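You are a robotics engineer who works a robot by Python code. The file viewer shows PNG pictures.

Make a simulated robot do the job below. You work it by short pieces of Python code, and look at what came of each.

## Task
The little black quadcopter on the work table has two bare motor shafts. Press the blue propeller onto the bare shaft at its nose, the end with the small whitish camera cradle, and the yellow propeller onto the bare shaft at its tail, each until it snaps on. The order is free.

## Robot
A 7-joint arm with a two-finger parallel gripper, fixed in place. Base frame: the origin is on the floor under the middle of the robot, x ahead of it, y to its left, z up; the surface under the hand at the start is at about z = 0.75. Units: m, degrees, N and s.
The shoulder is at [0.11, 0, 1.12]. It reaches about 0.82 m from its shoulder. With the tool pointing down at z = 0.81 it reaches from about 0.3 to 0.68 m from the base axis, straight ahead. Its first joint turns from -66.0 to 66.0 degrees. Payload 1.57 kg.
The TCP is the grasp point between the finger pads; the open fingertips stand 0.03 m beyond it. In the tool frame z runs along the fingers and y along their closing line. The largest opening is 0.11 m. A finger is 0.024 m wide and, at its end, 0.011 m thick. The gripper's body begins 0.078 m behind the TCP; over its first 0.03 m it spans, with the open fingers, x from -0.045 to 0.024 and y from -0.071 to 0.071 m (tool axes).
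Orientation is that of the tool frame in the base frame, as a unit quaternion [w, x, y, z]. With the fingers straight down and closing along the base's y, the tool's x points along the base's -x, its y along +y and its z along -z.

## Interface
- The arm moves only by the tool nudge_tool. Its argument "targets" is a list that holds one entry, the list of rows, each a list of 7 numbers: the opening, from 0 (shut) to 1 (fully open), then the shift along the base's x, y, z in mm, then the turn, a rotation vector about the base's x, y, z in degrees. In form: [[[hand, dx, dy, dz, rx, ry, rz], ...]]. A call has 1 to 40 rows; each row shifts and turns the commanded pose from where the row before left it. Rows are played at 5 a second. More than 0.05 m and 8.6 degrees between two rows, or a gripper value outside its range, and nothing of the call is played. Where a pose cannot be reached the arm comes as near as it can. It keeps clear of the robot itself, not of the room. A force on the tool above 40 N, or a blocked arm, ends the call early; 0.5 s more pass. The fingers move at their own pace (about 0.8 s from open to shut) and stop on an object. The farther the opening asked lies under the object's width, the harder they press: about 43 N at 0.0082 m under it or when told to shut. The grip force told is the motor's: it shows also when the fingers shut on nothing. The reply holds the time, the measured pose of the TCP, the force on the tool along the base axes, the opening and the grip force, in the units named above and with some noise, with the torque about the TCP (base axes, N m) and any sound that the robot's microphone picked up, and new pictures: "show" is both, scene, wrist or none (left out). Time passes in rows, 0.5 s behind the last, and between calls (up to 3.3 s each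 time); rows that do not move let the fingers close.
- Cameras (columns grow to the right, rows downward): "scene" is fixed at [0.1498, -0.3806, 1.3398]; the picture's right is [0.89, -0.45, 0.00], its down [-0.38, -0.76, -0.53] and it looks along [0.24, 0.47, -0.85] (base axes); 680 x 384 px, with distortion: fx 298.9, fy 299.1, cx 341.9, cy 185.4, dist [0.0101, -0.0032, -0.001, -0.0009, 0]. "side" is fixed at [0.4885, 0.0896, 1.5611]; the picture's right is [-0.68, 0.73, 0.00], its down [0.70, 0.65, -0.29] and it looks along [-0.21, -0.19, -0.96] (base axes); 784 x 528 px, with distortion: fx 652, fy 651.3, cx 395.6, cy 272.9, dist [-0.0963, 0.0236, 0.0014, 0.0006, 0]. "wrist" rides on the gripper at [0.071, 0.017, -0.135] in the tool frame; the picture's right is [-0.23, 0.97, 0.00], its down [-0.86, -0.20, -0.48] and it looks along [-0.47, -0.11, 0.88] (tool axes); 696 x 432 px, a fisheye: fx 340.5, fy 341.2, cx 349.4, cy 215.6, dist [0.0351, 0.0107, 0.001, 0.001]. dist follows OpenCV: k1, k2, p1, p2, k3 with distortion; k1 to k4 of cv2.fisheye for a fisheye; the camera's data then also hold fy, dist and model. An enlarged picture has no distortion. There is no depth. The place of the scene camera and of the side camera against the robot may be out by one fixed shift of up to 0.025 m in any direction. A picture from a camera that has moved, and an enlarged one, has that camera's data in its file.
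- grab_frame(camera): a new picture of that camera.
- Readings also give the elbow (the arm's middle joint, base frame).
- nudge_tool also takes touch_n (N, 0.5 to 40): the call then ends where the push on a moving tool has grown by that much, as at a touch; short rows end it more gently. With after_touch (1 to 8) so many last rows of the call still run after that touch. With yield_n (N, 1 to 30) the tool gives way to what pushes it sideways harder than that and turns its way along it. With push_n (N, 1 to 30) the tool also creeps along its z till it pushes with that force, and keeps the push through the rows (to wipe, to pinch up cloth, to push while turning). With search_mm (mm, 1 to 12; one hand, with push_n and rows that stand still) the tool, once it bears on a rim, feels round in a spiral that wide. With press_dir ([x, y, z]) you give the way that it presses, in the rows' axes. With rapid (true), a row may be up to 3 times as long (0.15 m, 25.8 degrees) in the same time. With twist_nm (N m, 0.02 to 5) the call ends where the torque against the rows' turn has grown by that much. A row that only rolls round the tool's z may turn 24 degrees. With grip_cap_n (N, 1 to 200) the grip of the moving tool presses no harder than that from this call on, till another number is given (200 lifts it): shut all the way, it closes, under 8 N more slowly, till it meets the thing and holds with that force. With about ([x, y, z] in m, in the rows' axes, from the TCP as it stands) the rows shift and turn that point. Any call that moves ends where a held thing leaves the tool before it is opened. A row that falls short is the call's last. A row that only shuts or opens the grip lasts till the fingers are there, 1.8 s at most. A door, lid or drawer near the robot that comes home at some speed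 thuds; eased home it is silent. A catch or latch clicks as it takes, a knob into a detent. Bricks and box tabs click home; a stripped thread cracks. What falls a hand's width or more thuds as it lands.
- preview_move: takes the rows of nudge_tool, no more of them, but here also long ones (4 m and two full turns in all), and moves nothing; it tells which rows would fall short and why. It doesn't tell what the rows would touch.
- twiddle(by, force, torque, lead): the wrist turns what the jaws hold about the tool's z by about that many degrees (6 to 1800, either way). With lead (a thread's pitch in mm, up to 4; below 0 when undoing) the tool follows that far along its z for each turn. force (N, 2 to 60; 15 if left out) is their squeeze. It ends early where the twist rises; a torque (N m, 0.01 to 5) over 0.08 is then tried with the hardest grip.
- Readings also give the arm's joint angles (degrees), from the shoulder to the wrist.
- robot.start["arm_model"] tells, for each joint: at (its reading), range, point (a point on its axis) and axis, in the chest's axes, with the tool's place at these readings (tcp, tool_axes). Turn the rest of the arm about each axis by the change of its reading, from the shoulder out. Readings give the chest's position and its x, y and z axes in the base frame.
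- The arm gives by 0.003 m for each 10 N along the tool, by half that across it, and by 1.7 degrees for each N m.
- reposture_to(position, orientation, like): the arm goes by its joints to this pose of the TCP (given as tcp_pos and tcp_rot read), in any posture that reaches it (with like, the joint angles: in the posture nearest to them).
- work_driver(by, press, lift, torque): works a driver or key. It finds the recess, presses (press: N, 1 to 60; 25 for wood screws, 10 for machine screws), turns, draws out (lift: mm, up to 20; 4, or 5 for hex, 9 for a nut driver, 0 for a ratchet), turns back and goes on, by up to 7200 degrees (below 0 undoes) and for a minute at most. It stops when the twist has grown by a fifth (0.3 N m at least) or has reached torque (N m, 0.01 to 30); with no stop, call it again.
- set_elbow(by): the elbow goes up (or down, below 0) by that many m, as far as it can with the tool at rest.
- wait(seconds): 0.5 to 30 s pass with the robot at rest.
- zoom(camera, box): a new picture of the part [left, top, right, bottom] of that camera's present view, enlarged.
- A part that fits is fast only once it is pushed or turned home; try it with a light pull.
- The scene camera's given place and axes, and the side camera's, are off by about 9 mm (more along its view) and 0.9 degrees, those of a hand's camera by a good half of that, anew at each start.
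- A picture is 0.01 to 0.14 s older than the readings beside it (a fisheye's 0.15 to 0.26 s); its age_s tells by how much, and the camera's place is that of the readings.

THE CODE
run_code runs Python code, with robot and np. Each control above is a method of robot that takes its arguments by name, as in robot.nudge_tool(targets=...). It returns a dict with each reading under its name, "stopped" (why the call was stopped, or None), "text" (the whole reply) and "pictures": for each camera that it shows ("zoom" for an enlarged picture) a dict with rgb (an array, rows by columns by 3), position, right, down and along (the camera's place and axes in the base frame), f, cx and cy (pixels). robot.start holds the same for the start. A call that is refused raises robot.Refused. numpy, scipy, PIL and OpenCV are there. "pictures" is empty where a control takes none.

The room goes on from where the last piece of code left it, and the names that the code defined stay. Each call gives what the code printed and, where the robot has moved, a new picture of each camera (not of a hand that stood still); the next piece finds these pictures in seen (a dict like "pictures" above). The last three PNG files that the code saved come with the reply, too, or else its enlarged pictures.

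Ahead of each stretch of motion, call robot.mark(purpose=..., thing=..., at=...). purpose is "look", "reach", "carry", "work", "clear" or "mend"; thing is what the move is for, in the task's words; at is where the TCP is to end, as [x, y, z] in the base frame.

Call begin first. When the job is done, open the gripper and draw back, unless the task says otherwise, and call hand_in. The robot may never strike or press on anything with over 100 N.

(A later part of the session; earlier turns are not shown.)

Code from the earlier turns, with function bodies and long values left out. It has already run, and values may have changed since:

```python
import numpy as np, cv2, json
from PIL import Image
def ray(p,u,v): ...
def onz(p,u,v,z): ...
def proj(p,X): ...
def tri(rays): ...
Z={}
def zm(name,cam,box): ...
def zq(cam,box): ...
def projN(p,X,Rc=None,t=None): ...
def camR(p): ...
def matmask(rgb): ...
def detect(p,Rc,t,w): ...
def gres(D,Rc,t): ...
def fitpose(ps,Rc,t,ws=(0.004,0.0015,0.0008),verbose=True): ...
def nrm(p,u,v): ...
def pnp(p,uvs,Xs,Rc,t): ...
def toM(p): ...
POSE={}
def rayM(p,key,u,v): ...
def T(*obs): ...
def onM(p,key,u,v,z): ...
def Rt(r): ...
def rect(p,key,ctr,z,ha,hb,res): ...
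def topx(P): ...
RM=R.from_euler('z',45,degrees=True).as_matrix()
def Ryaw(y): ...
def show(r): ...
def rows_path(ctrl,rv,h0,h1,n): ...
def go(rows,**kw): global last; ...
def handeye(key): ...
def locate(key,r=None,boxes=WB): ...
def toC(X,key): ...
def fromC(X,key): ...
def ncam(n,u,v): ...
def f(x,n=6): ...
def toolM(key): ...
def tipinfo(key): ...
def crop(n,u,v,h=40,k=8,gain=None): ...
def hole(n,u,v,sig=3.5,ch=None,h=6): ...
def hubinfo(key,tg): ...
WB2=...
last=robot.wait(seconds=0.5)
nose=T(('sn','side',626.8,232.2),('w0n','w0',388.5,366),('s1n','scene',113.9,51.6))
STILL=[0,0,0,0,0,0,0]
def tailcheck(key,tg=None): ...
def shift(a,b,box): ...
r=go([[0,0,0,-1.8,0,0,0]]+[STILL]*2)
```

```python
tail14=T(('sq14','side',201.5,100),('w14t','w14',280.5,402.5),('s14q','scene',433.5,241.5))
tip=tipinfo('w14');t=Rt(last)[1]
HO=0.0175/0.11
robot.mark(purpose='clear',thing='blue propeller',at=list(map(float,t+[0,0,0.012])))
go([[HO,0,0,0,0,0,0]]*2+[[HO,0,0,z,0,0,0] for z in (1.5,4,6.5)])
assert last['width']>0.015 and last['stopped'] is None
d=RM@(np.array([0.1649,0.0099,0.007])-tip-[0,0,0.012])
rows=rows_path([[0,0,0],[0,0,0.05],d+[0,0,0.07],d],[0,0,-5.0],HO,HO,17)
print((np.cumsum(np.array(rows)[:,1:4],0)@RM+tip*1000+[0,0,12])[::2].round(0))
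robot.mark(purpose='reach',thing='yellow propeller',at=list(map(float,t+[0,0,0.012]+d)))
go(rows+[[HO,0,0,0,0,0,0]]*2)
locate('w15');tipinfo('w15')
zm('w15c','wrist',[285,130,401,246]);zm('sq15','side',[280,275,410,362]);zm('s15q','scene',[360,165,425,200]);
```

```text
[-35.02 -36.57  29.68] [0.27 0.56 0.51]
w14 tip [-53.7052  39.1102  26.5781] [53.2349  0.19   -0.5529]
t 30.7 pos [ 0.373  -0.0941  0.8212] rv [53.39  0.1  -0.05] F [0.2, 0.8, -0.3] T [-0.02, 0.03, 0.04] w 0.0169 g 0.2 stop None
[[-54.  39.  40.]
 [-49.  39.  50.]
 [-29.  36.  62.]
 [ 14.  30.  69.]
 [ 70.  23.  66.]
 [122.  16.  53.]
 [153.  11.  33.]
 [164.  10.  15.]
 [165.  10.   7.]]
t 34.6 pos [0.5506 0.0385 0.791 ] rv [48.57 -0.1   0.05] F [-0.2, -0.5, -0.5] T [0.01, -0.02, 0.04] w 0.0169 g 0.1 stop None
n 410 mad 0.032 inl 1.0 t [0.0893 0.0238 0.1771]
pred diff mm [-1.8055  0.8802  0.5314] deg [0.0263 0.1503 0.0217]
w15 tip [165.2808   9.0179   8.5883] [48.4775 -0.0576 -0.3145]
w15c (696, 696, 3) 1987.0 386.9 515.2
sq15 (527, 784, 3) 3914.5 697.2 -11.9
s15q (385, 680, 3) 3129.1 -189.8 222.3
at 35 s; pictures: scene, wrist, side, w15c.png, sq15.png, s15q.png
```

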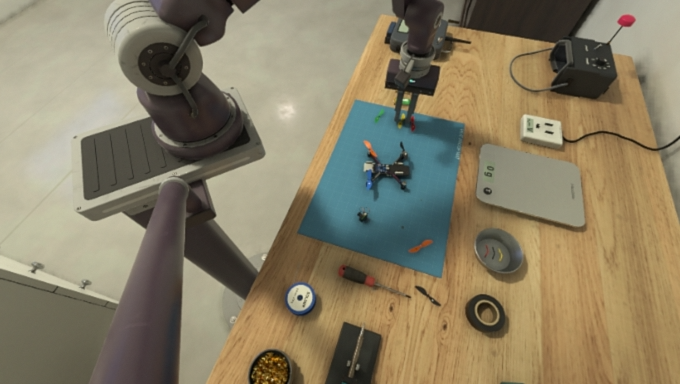

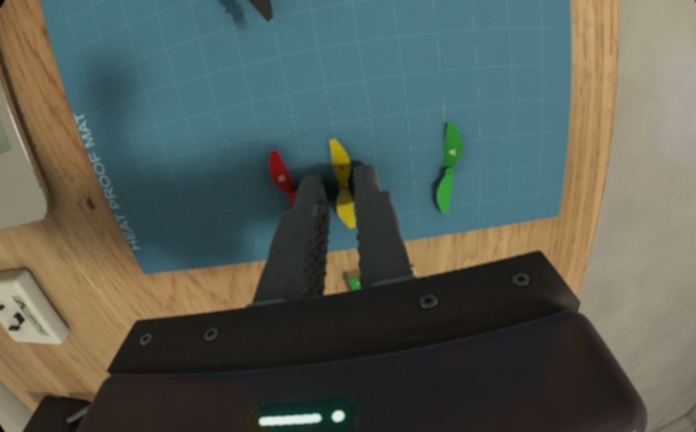

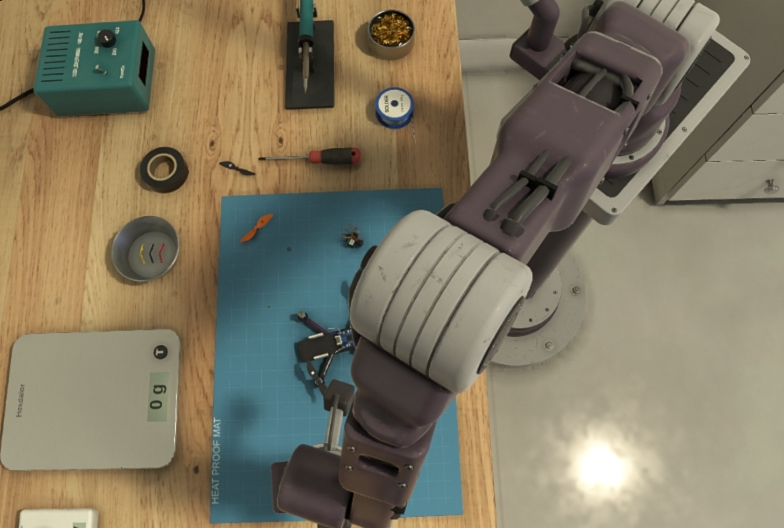

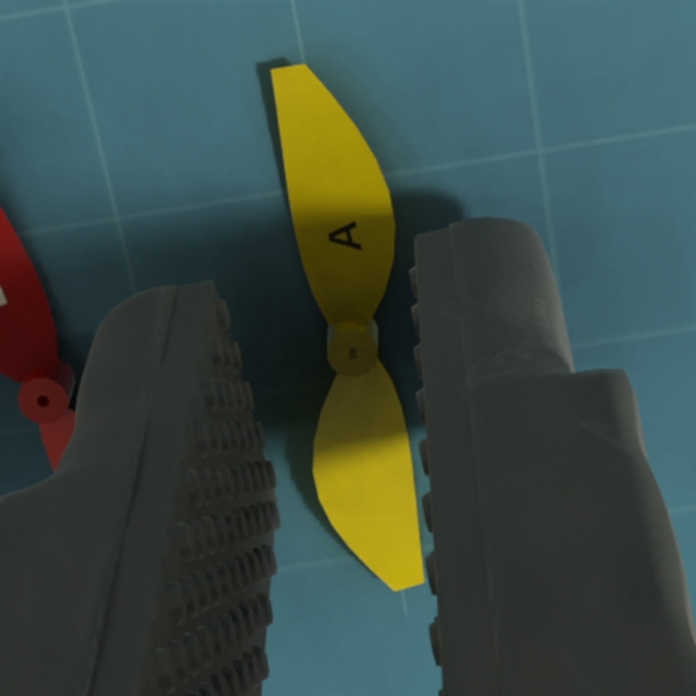

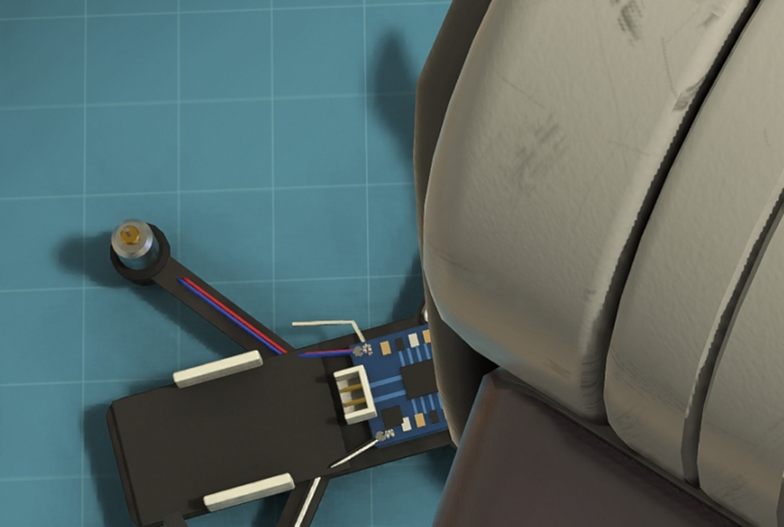

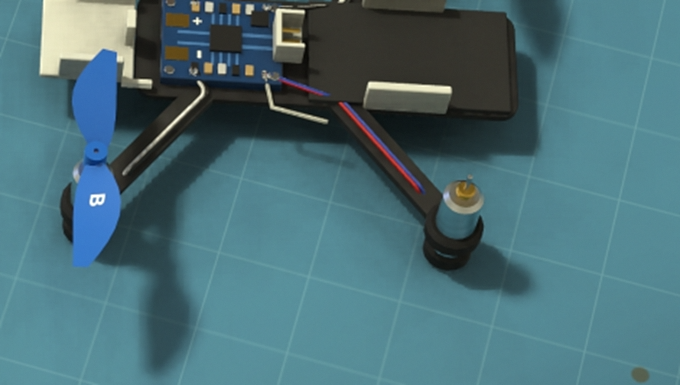

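```python
zm('st','side',[282,300,322,330]);zm('sct','scene',[392,173,416,193])
yel=onM(Z['w15c'],'w15',*hole('w15c',352.5,353,3,0),0.005);print(yel)
tip=tipinfo('w15');d=RM@(np.array([yel[0]-0.0004,yel[1],0.0004])-tip)*1000
robot.mark(purpose='reach',thing='yellow propeller',at=list(map(float,Rt(last)[1]+d/1000)))
w=np.array([.2,.25,.2,.13,.09,.05,.04,.04]);wl=np.array([.5,.5,0,0,0,0,0,0])
go([[HO,d[0]*a,d[1]*a,d[2]*b,0,0,0] for a,b in zip(wl,w)]+[[HO,0,0,0,0,0,0]],touch_n=2)
locate('w16');tip=tipinfo('w16')
if tip[2]<0.0009 and abs(tip[1]-yel[1])<0.001 and abs(tip[0]-yel[0])<0.0013:
    go([STILL]*5,grip_cap_n=18)
    locate('w17');tipinfo('w17')
zm('w17c','wrist',[285,130,401,246]);zm('s17f','scene',[388,105,413,130]);
ims=[]
for n,k in [('st','side'),('sct','scene')]:
    u,v=projN(Z[n],tail14,*POSE[k][:2]).round().astype(int);print(n,u,v)
    im=crop(n,u,v,h=20,k=10);cv2.drawMarker(im,(205,205),(255,0,0),cv2.MARKER_CROSS,8,1);ims.append(im)
Image.fromarray(np.hstack(ims+[crop('w17c',342,398,h=40,k=5)])).save('c.png')
```

```text
st (527, 784, 3) 9523.0 1763.3 -354.2
sct (385, 680, 3) 4634.7 -623.0 229.6
[0.1651 0.0099 0.005 ]
w15 tip [165.2808   9.0179   8.5883] [48.4775 -0.0576 -0.3145]
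t 36.8 pos [0.5465 0.0393 0.783 ] rv [48.57 -0.1   0.05] F [0.5, -0.8, -0.4] T [0.0, 0.02, 0.03] w 0.0169 g 0.1 stop stopped in row 9: the force on the tool changed by as much as was asked; the commanded pose now lies on the row's line, as far along as the tool got
n 410 mad 0.032 inl 1.0 t [0.0891 0.0256 0.1688]
pred diff mm [ 0.2529 -0.7158  0.2219] deg [0.0292 0.1691 0.0283]
w16 tip [164.9523  10.904    0.2533] [48.4842 -0.0423 -0.3257]
t 38.8 pos [0.5465 0.0393 0.7831] rv [48.57 -0.06  0.15] F [0.4, 0.0, 0.6] T [-0.01, 0.0, 0.0] w 0.0072 g 17.0 stop None
n 420 mad 0.031 inl 1.0 t [0.089  0.0257 0.1689]
pred diff mm [ 0.3255 -0.4108  0.2529] deg [-0.062   0.2119  0.0218]
w17 tip [164.9172  10.9851   0.3477] [48.4777 -0.0293 -0.316 ]
w17c (696, 696, 3) 1987.0 386.9 515.2
s17f (385, 680, 3) 4619.3 -565.4 1239.0
st 377 231
sct 351 165
at 39 s; pictures: scene, wrist, side, w17c.png, s17f.png, c.png
```

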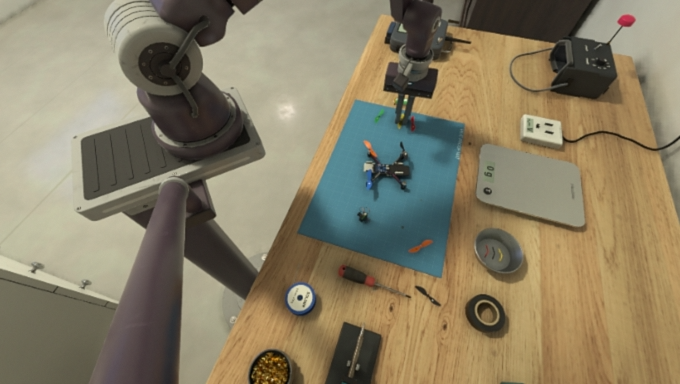

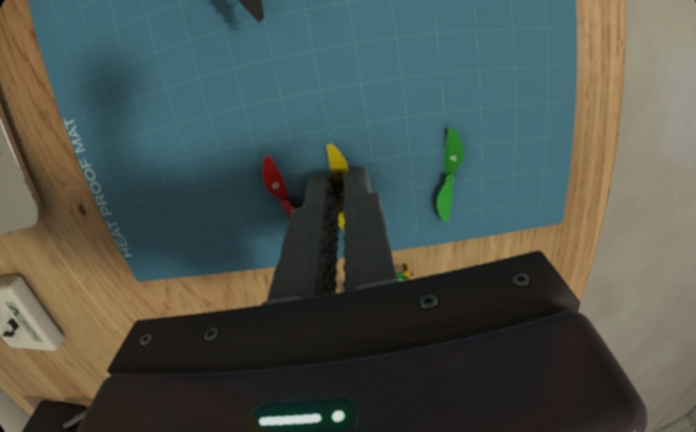

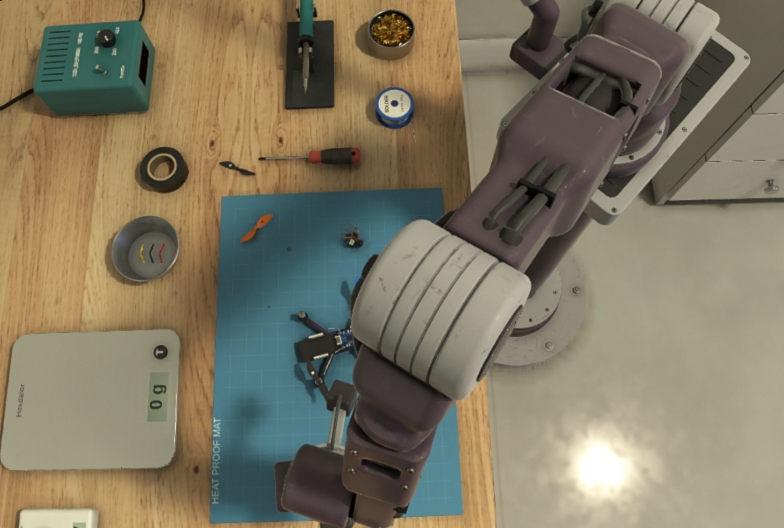

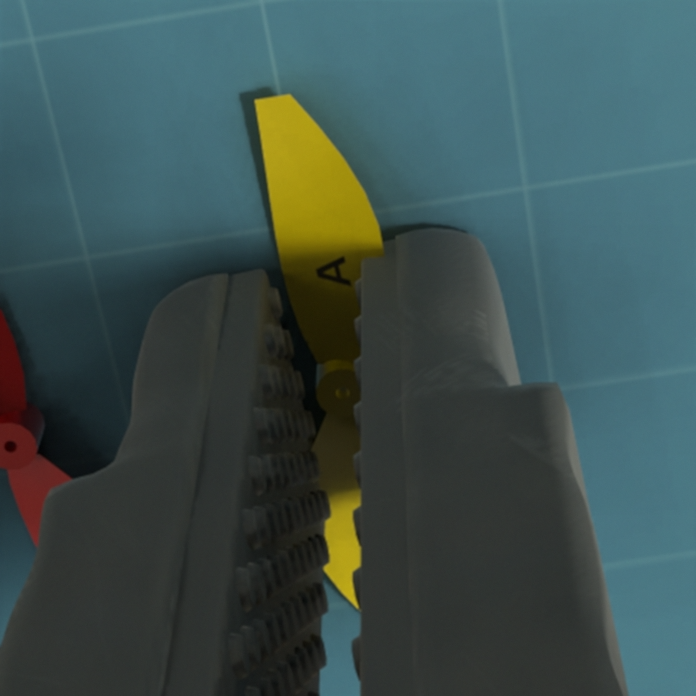

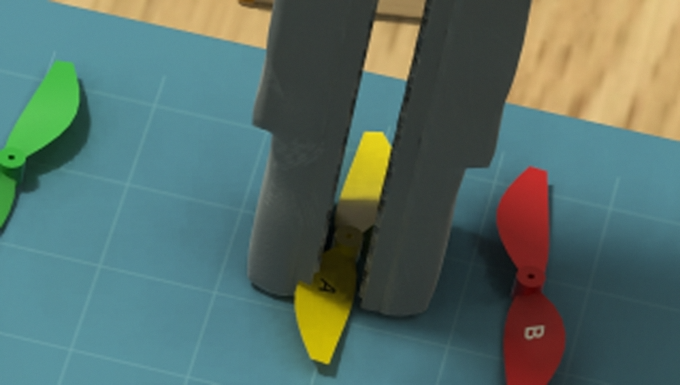

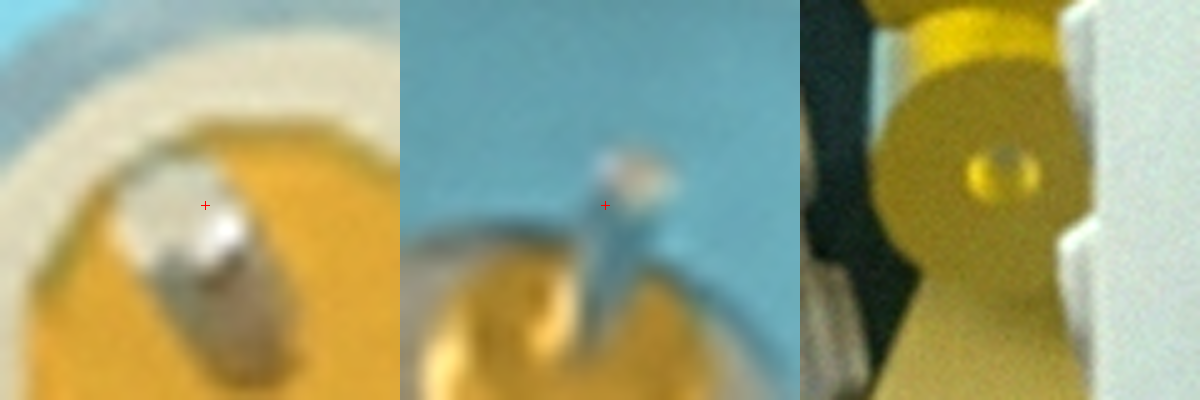

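```python
tail=T(('st','side',374.3,231.8),('sct','scene',354.2,162.3))
print('clip');T(('sq15','side',174,375),('s15q','scene',451,90))
hubM=onM(Z['w17c'],'w17',342.2,392.6,0.005);print(hubM,onM(Z['s17f'],'scene',348.5,235.5,0.005))
HUB=toC(hubM,'w17');AX=POSE['w17'][0].T@np.array([0,0,1.])
d=RM@(tail+[0,0,0.0075]-hubM);t=Rt(last)[1]
rows=rows_path([[0,0,0],[0,0,0.075],d+[0,0,0.055],d],[0,0,0],0,0,18)
robot.mark(purpose='carry',thing='yellow propeller',at=list(map(float,t+d)))
go(rows+[STILL]*3)
WB3=[[x,y,x+118,y+118] for x in (90,200,310,420,520) for y in (0,118)]+[[130,205,248,323],[480,160,598,278]]
locate('w18',boxes=WB3);tipinfo('w18');hubinfo('w18',tail)
zm('w18c','wrist',[285,130,401,246]);zm('s18f','scene',[392,168,417,193]);zm('w18n','wrist',[400,90,516,206]);
```

```text
[-34.84 -36.79  30.17] [0.08 0.08]
clip
[ -6.48 -28.56  19.06] [0.16 0.16]
[0.1649 0.011  0.005 ] [0.1649 0.0109 0.005 ]
t 43.1 pos [ 0.4395 -0.1348  0.816 ] rv [48.57 -0.1   0.05] F [0.5, -0.1, -0.2] T [-0.02, 0.02, 0.03] w 0.0072 g 15.9 stop None
n 492 mad 0.032 inl 1.0 t [-0.1106 -0.0222  0.2021]
pred diff mm [-0.6642 -1.0767  0.5404] deg [0.0107 0.1762 0.0238]
w18 tip [-34.7546 -36.9643  33.5671] [48.4797 -0.0503 -0.3438]
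w18 hub bottom - shaft tip mm [ 0.05 -0.19  3.05] axis deg [0.   0.03]
w18c (696, 696, 3) 1987.0 386.9 515.2
s18f (385, 680, 3) 4604.0 -624.3 267.6
w18n (696, 696, 3) 1734.8 -259.8 731.9
at 43 s; pictures: scene, wrist, side, w18c.png, s18f.png, w18n.png
```

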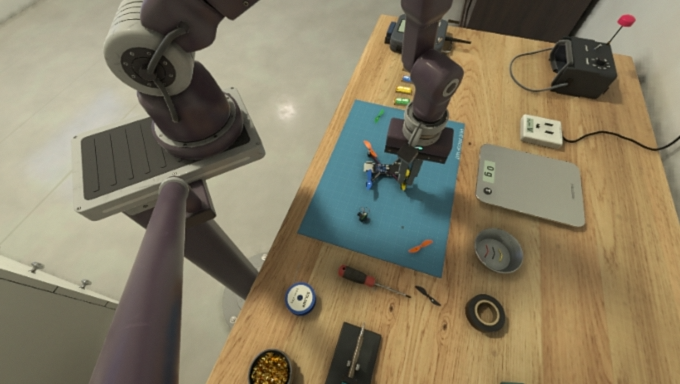

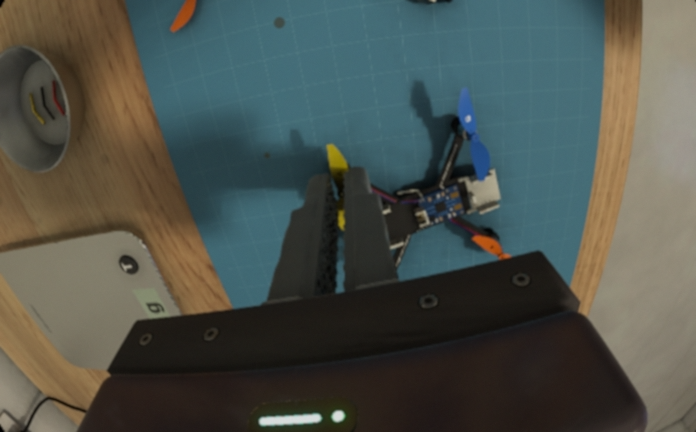

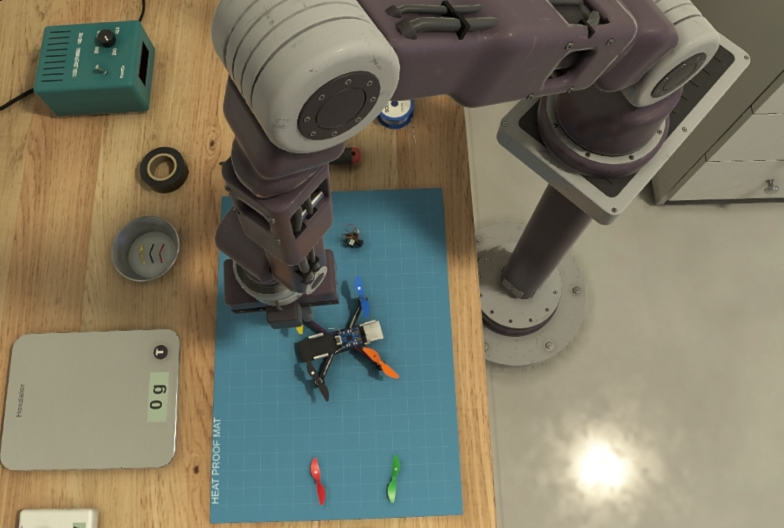

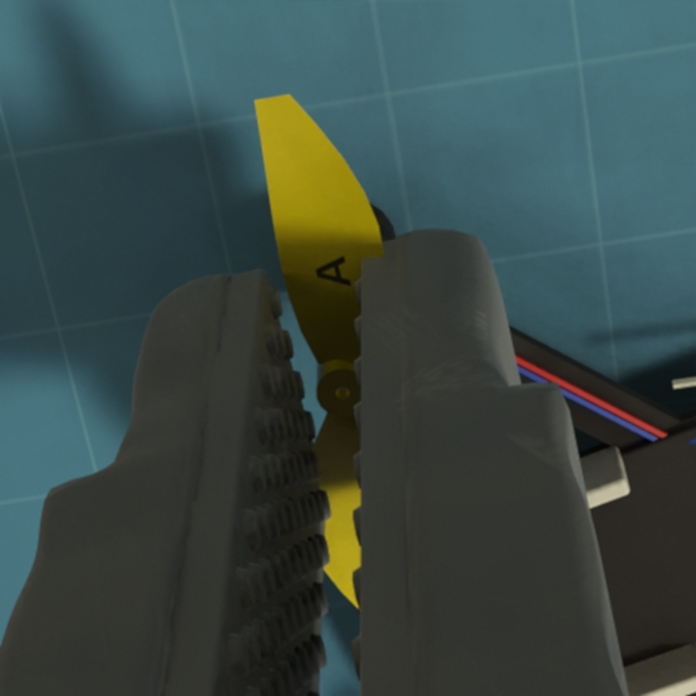

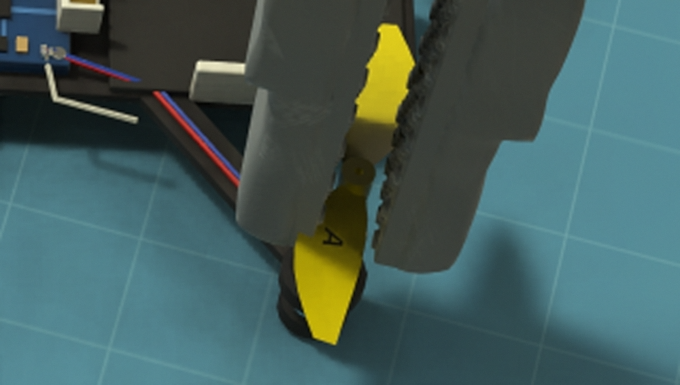

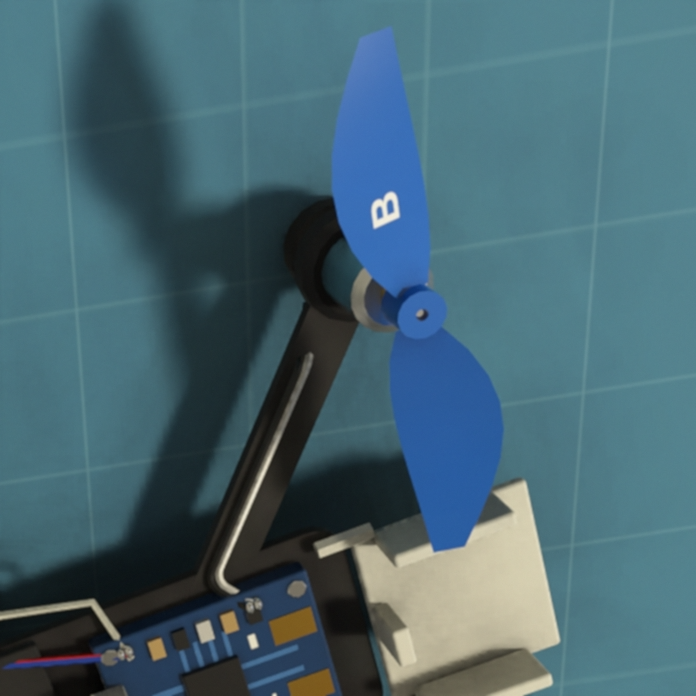

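```python
print('blue hub');T(('w18n','w18',421,313.5),('s15q','scene',96,150))
d=RM@np.array([-0.05,0.1,0])
robot.mark(purpose='work',thing='yellow propeller',at=list(map(float,Rt(last)[1]+[0,0,-0.007])))
r=go([[0,d[0],d[1],-0.8,0,0,0]]+[[0,0,0,z,0,0,0] for z in (-0.9,-0.7,-0.5,-0.4,-0.4,-0.4,-0.4,-0.4)]+[STILL]*2,touch_n=3);print(r['text'])
locate('w19',boxes=WB3);hubinfo('w19',tail)
zm('w19c','wrist',[285,130,401,246]);zm('s19f','scene',[392,168,417,193]);
```

```text
blue hub
[-53.54  38.86  31.73] [0.07 0.07]
t 45.5 pos [ 0.4397 -0.1353  0.8109] rv [48.57 -0.06  0.15] F [0.1, 0.0, -0.2] T [-0.02, -0.02, 0.02] w 0.0072 g 16.2 stop None
time: 45.5
tcp_pos: [0.4397, -0.1353, 0.8109]
tcp_rot: [0.001, -0.411, 0.911, 0.001]
contact_force: [0.1, 0.0, -0.2]
mean force: [-0.29, 0.09, 0.21]
ft_torque: [-0.02, -0.02, 0.02]
width: 0.0072
gripper_force: 16.2
joint angles: [17.0, 55.4, 2.1, 120.6, -22.5, 4.2, -42.0]
elbow: [0.391, -0.0812, 1.2889]
joints allow a turn about the tool's z of: [300.0, -190.0]
chest position: [0.11, -0.0001, 1.1211]
chest axes: [[1.0, 0.0, 0.0], [0.0, 1.0, 0.0], [0.0, 0.0, 1.0]]
n 481 mad 0.034 inl 1.0 t [-0.1107 -0.022   0.1966]
pred diff mm [-0.4754 -0.156   0.108 ] deg [-0.0853  0.2209  0.0216]
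w19 hub bottom - shaft tip mm [-0.09  0.   -2.52] axis deg [0.01 0.02]
w19c (696, 696, 3) 1987.0 386.9 515.2
s19f (385, 680, 3) 4604.0 -624.3 267.6
at 46 s; pictures: scene, wrist, side, w19c.png, s19f.png
```

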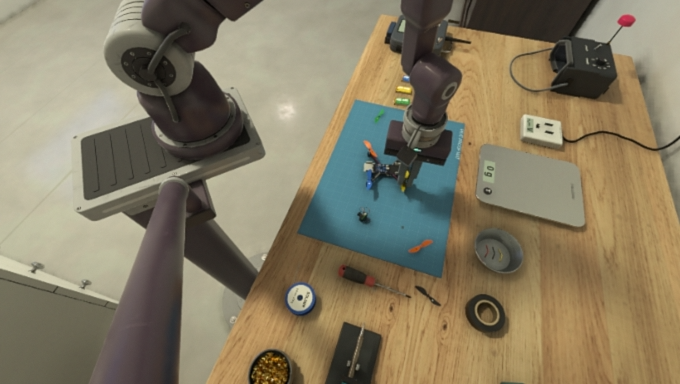

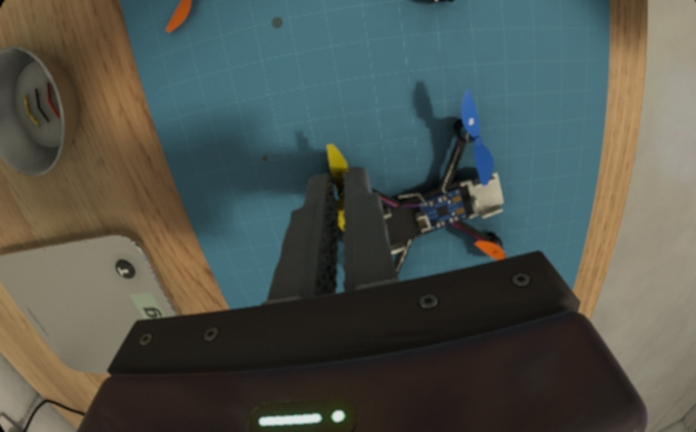

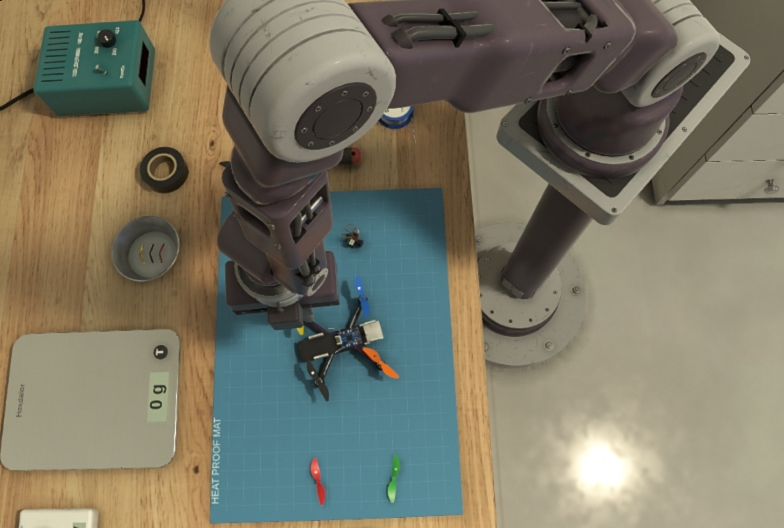

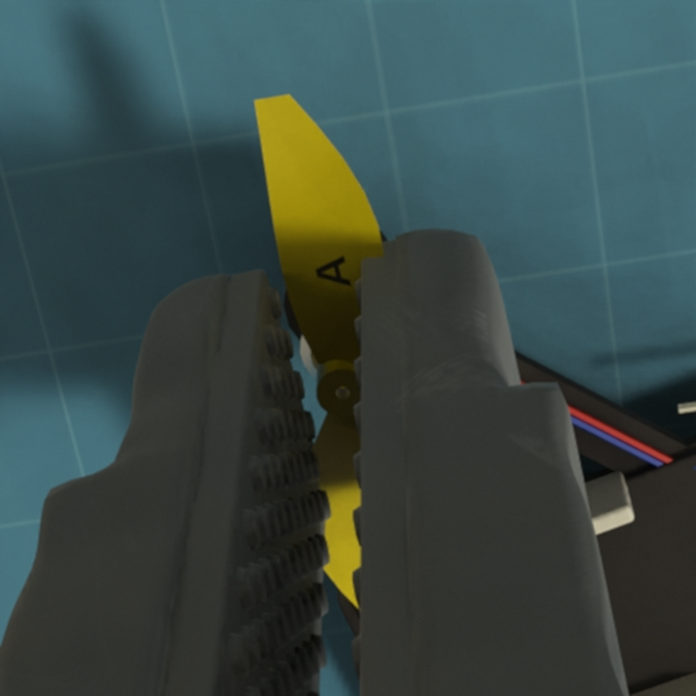

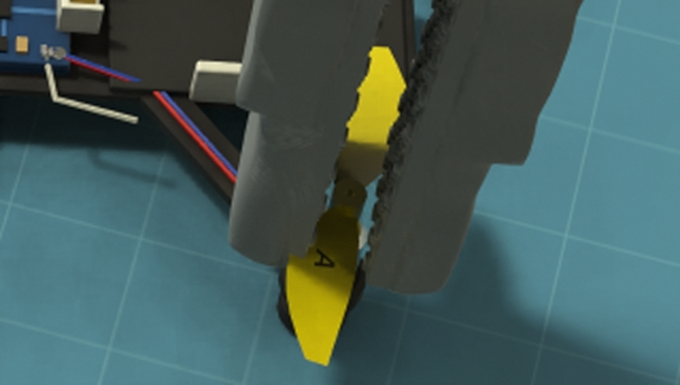

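```python
r=go([[0,0,0,-0.5,0,0,0]]*12+[STILL]*2,touch_n=12);print(r['text'])
locate('w20',boxes=WB3);hubinfo('w20',tail)
zm('w20n','wrist',[400,110,516,226]);zm('w20c','wrist',[285,130,401,246]);zm('s20f','scene',[392,168,417,193]);
```

```text
t 48.4 pos [ 0.4395 -0.1351  0.8083] rv [48.57 -0.06  0.15] F [0.5, -0.2, 0.1] T [0.0, 0.01, 0.0] w 0.0072 g 16.9 stop stopped in row 12: the force on the tool changed by as much as was asked; the commanded pose now lies on the row's line, as far along as the tool got
time: 48.4
tcp_pos: [0.4395, -0.1351, 0.8083]
tcp_rot: [0.001, -0.411, 0.911, 0.001]
contact_force: [0.5, -0.2, 0.1]
ft_torque: [0.0, 0.01, 0.0]
width: 0.0072
gripper_force: 16.9
joint angles: [16.9, 55.7, 2.0, 120.5, -22.5, 4.1, -41.9]
elbow: [0.3911, -0.0858, 1.2883]
joints allow a turn about the tool's z of: [300.0, -190.0]
chest position: [0.11, -0.0001, 1.1211]
chest axes: [[1.0, 0.0, 0.0], [0.0, 1.0, 0.0], [0.0, 0.0, 1.0]]
heard: snap
stopped in row 12: the force on the tool changed by as much as was asked; the commanded pose now lies on the row's line, as far along as the tool got
n 481 mad 0.034 inl 1.0 t [-0.1102 -0.0219  0.1952]
pred diff mm [ 0.0758 -0.3023  1.3687] deg [-0.0783  0.2335  0.0212]
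w20 hub bottom - shaft tip mm [ 0.43  0.16 -3.88] axis deg [0.02 0.02]
w20n (696, 696, 3) 1766.2 -264.5 622.9
w20c (696, 696, 3) 1987.0 386.9 515.2
s20f (385, 680, 3) 4604.0 -624.3 267.6
at 48 s; pictures: scene, wrist, side, w20n.png, w20c.png, s20f.png
```

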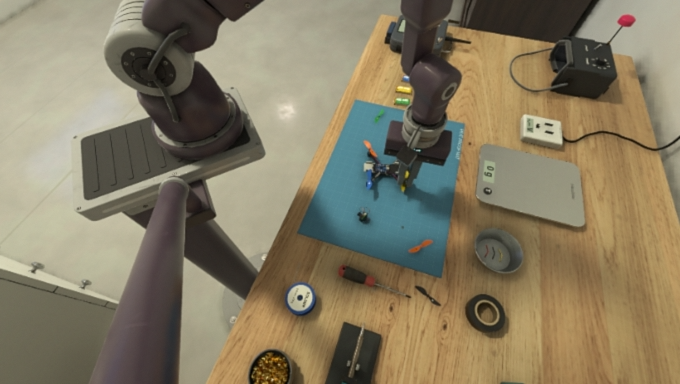

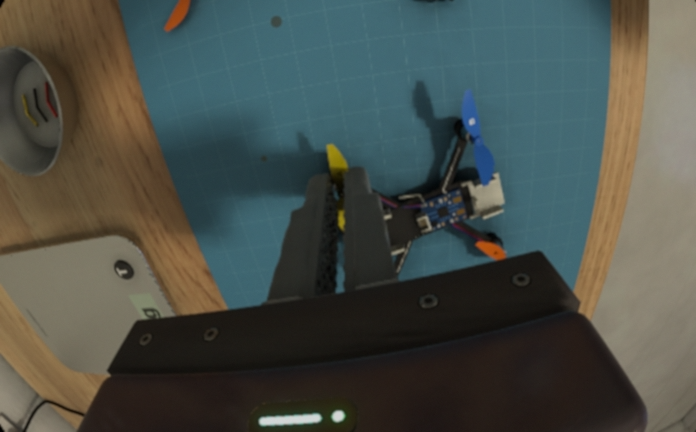

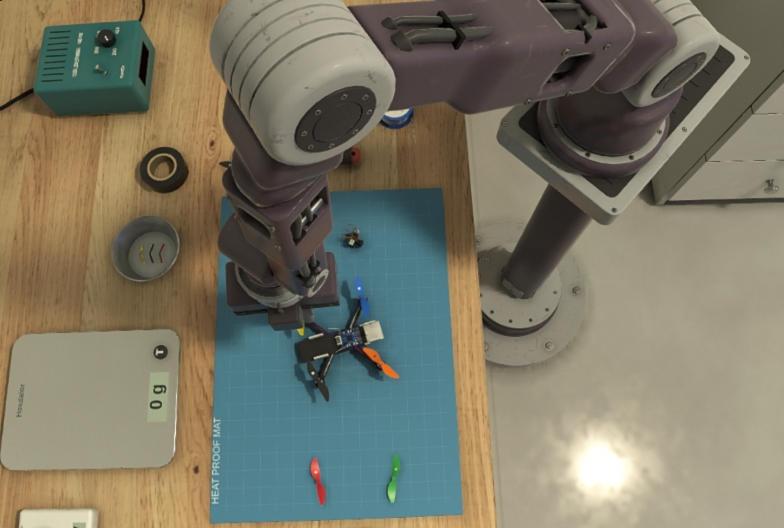

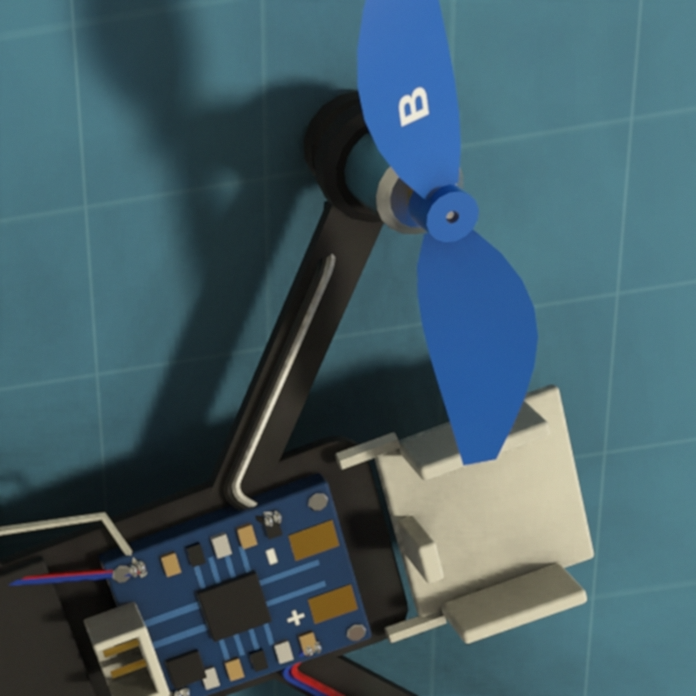

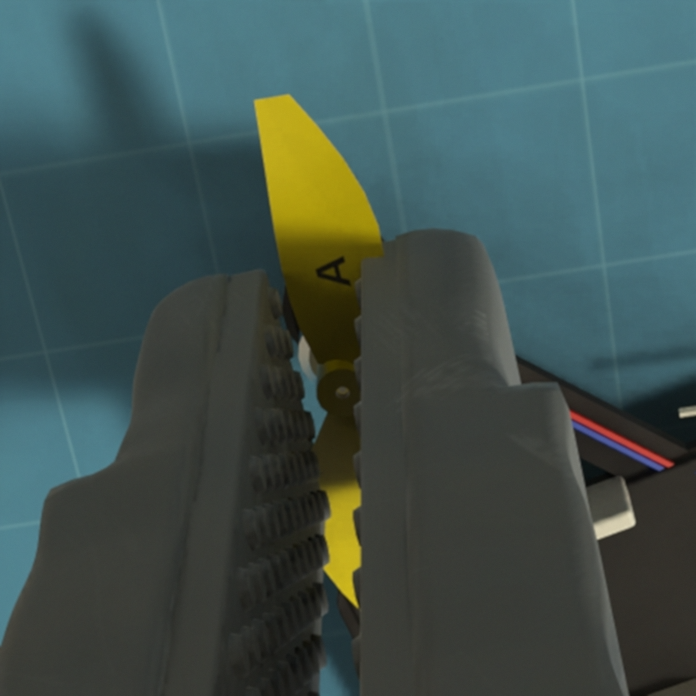

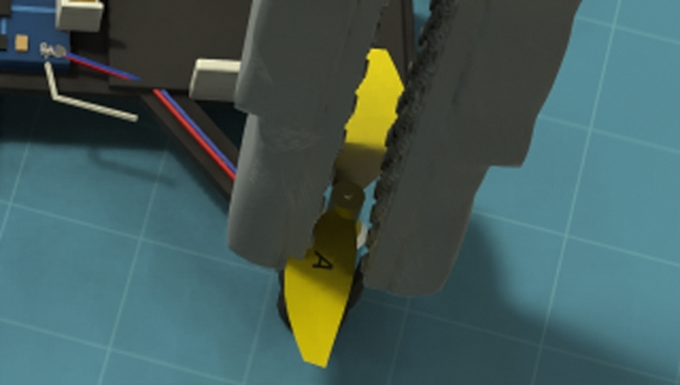

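```python
t=Rt(last)[1];HO=0.022/0.11
zs=[0,0,0,1.5,4,8,14,20,24,22,16,8,2.5]
robot.mark(purpose='clear',thing='yellow propeller',at=list(map(float,t+[0,0,sum(zs)/1000])))
hs=[HO]*6+list(np.linspace(HO,0.6,8)[1:])
r=go([[h,0,0,z,0,0,0] for h,z in zip(hs,zs)]+[[0.6,0,0,0,0,0,0]]*2);print(r['text'])
locate('w21',boxes=[[x,y,x+118,y+118] for x in (200,310,420) for y in (0,100)])
zm('w21q','wrist',[310,65,450,205]);zm('s21q','scene',[355,140,425,198]);zm('sq21','side',[270,270,410,410]);
```

```text
t 51.7 pos [ 0.4397 -0.1362  0.9299] rv [48.57 -0.26 -0.01] F [0.5, -0.5, -1.3] T [0.01, 0.0, -0.01] w 0.0656 g 0.1 stop None
time: 51.7
tcp_pos: [0.4397, -0.1362, 0.9299]
tcp_rot: [0.002, -0.411, 0.911, -0.001]
contact_force: [0.5, -0.5, -1.3]
mean force: [-0.12, -0.1, 0.3]
ft_torque: [0.01, 0.0, -0.01]
width: 0.0656
gripper_force: 0.1
joint angles: [25.6, 35.9, 14.0, 121.2, -19.8, 24.8, -44.8]
elbow: [0.3068, -0.0892, 1.3732]
joints allow a turn about the tool's z of: [300.0, -170.0]
chest position: [0.11, -0.0001, 1.1211]
chest axes: [[1.0, 0.0, 0.0], [0.0, 1.0, 0.0], [0.0, 0.0, 1.0]]
n 545 mad 0.032 inl 1.0 t [-0.1108 -0.0224  0.3162]
pred diff mm [ 0.1375 -0.5752  0.7871] deg [0.0713 0.283  0.0228]
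w21q (696, 696, 3) 1544.0 194.0 744.1
s21q (385, 680, 3) 1986.3 20.4 301.2
sq21 (527, 784, 3) 2432.6 601.2 11.1
at 52 s; pictures: scene, wrist, side, w21q.png, s21q.png, sq21.png
```

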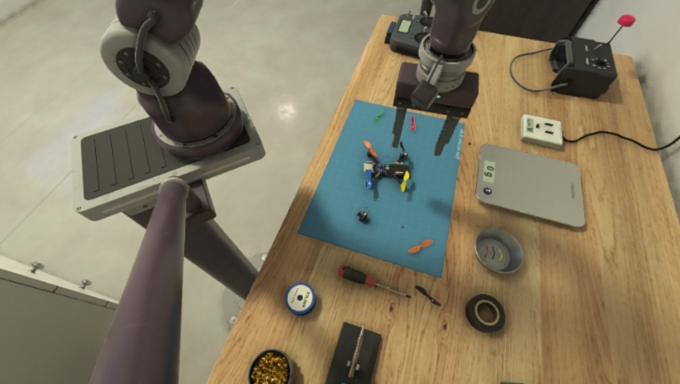

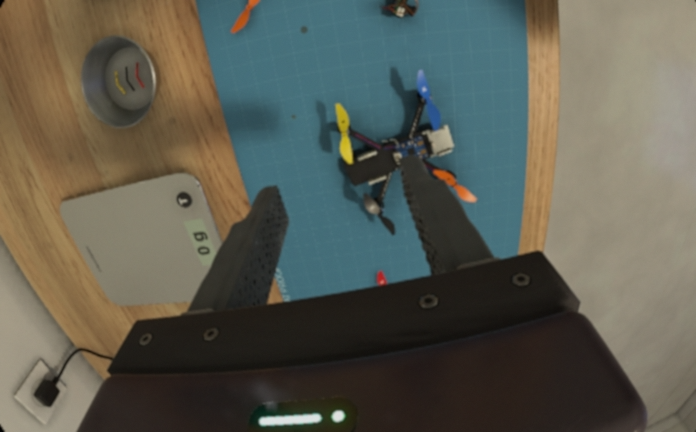

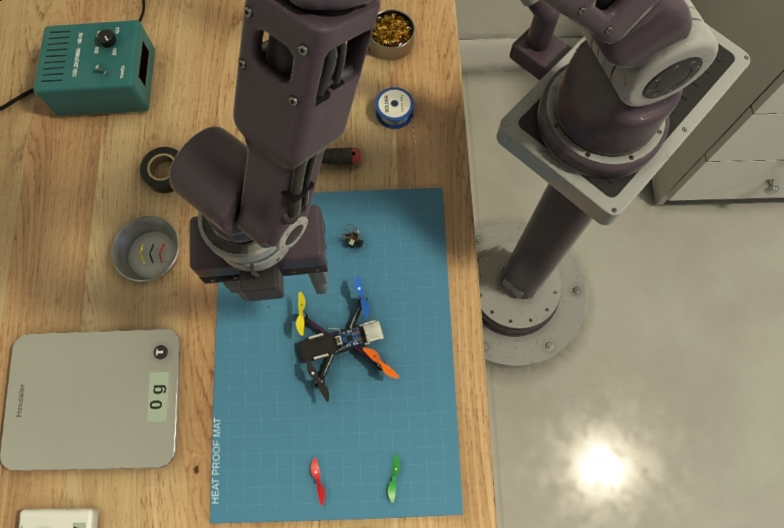

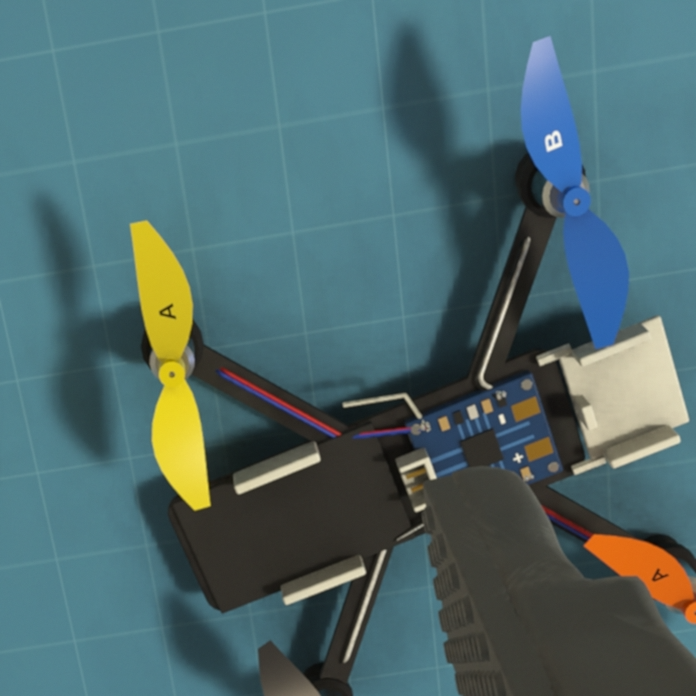

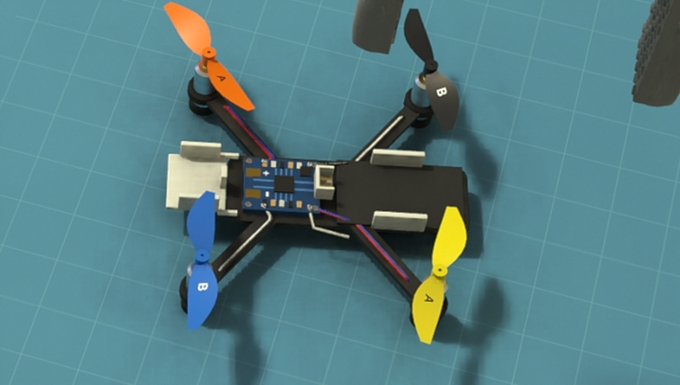

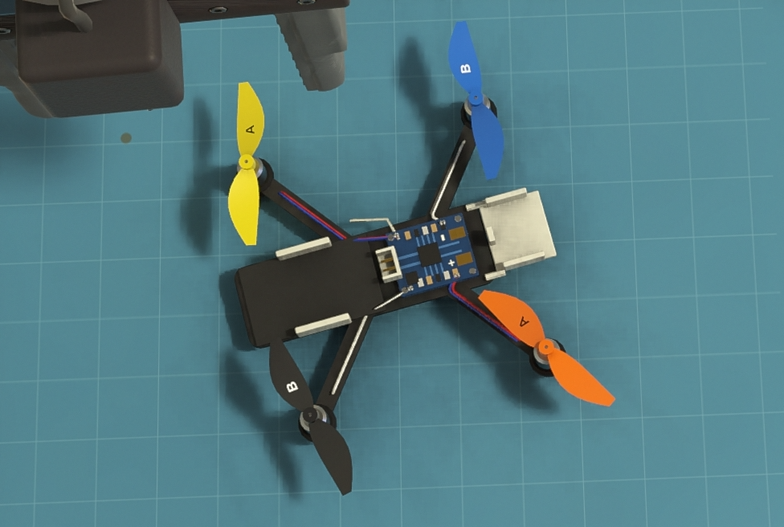

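```python
H={}
for n,a,b,ch in [('blue',(475.5,98),(202.5,256.5),2),('yellow',(246.5,161.5),(440,271),0),('orange',(546.5,347),(209,52),0),('black',(310,414),(431,66),0)]:
    print(n,end=' ');H[n]=T(('sq21','side',*hole('sq21',*a,1.5,ch,h=2)),('s21q','scene',*hole('s21q',*b,1.3,ch,h=2)))
d=H['blue']-H['yellow'];print('turn',np.degrees(np.arctan2(-d[0],d[1])),'shift',(sum(H.values())/4)[:2]-[-0.0098,0])
```

```text
blue [-53.21  39.    31.57] [0. 0.]
yellow [-34.48 -36.68  31.35] [0.01 0.01]
orange [30.37 59.6  31.36] [0.03 0.03]
black [ 53.13 -12.1   26.28] [4.44 4.44]
turn 13.90145727986183 shift [0.0088 0.0125]
at 52 s; pictures: none, as the robot has not moved
```

```python
b=T(('sq21','side',310,414),('s21q','scene',431,66));H['black']=b
print('shift',np.linalg.norm((sum(H.values())/4)[:2]-[-0.0098,0]))
```

```text
[ 48.87 -16.24  30.53] [0.11 0.11]
shift 0.013766002553624365
at 52 s; pictures: none, as the robot has not moved
```

Request:
hand_in()

```text
Handed in.
```

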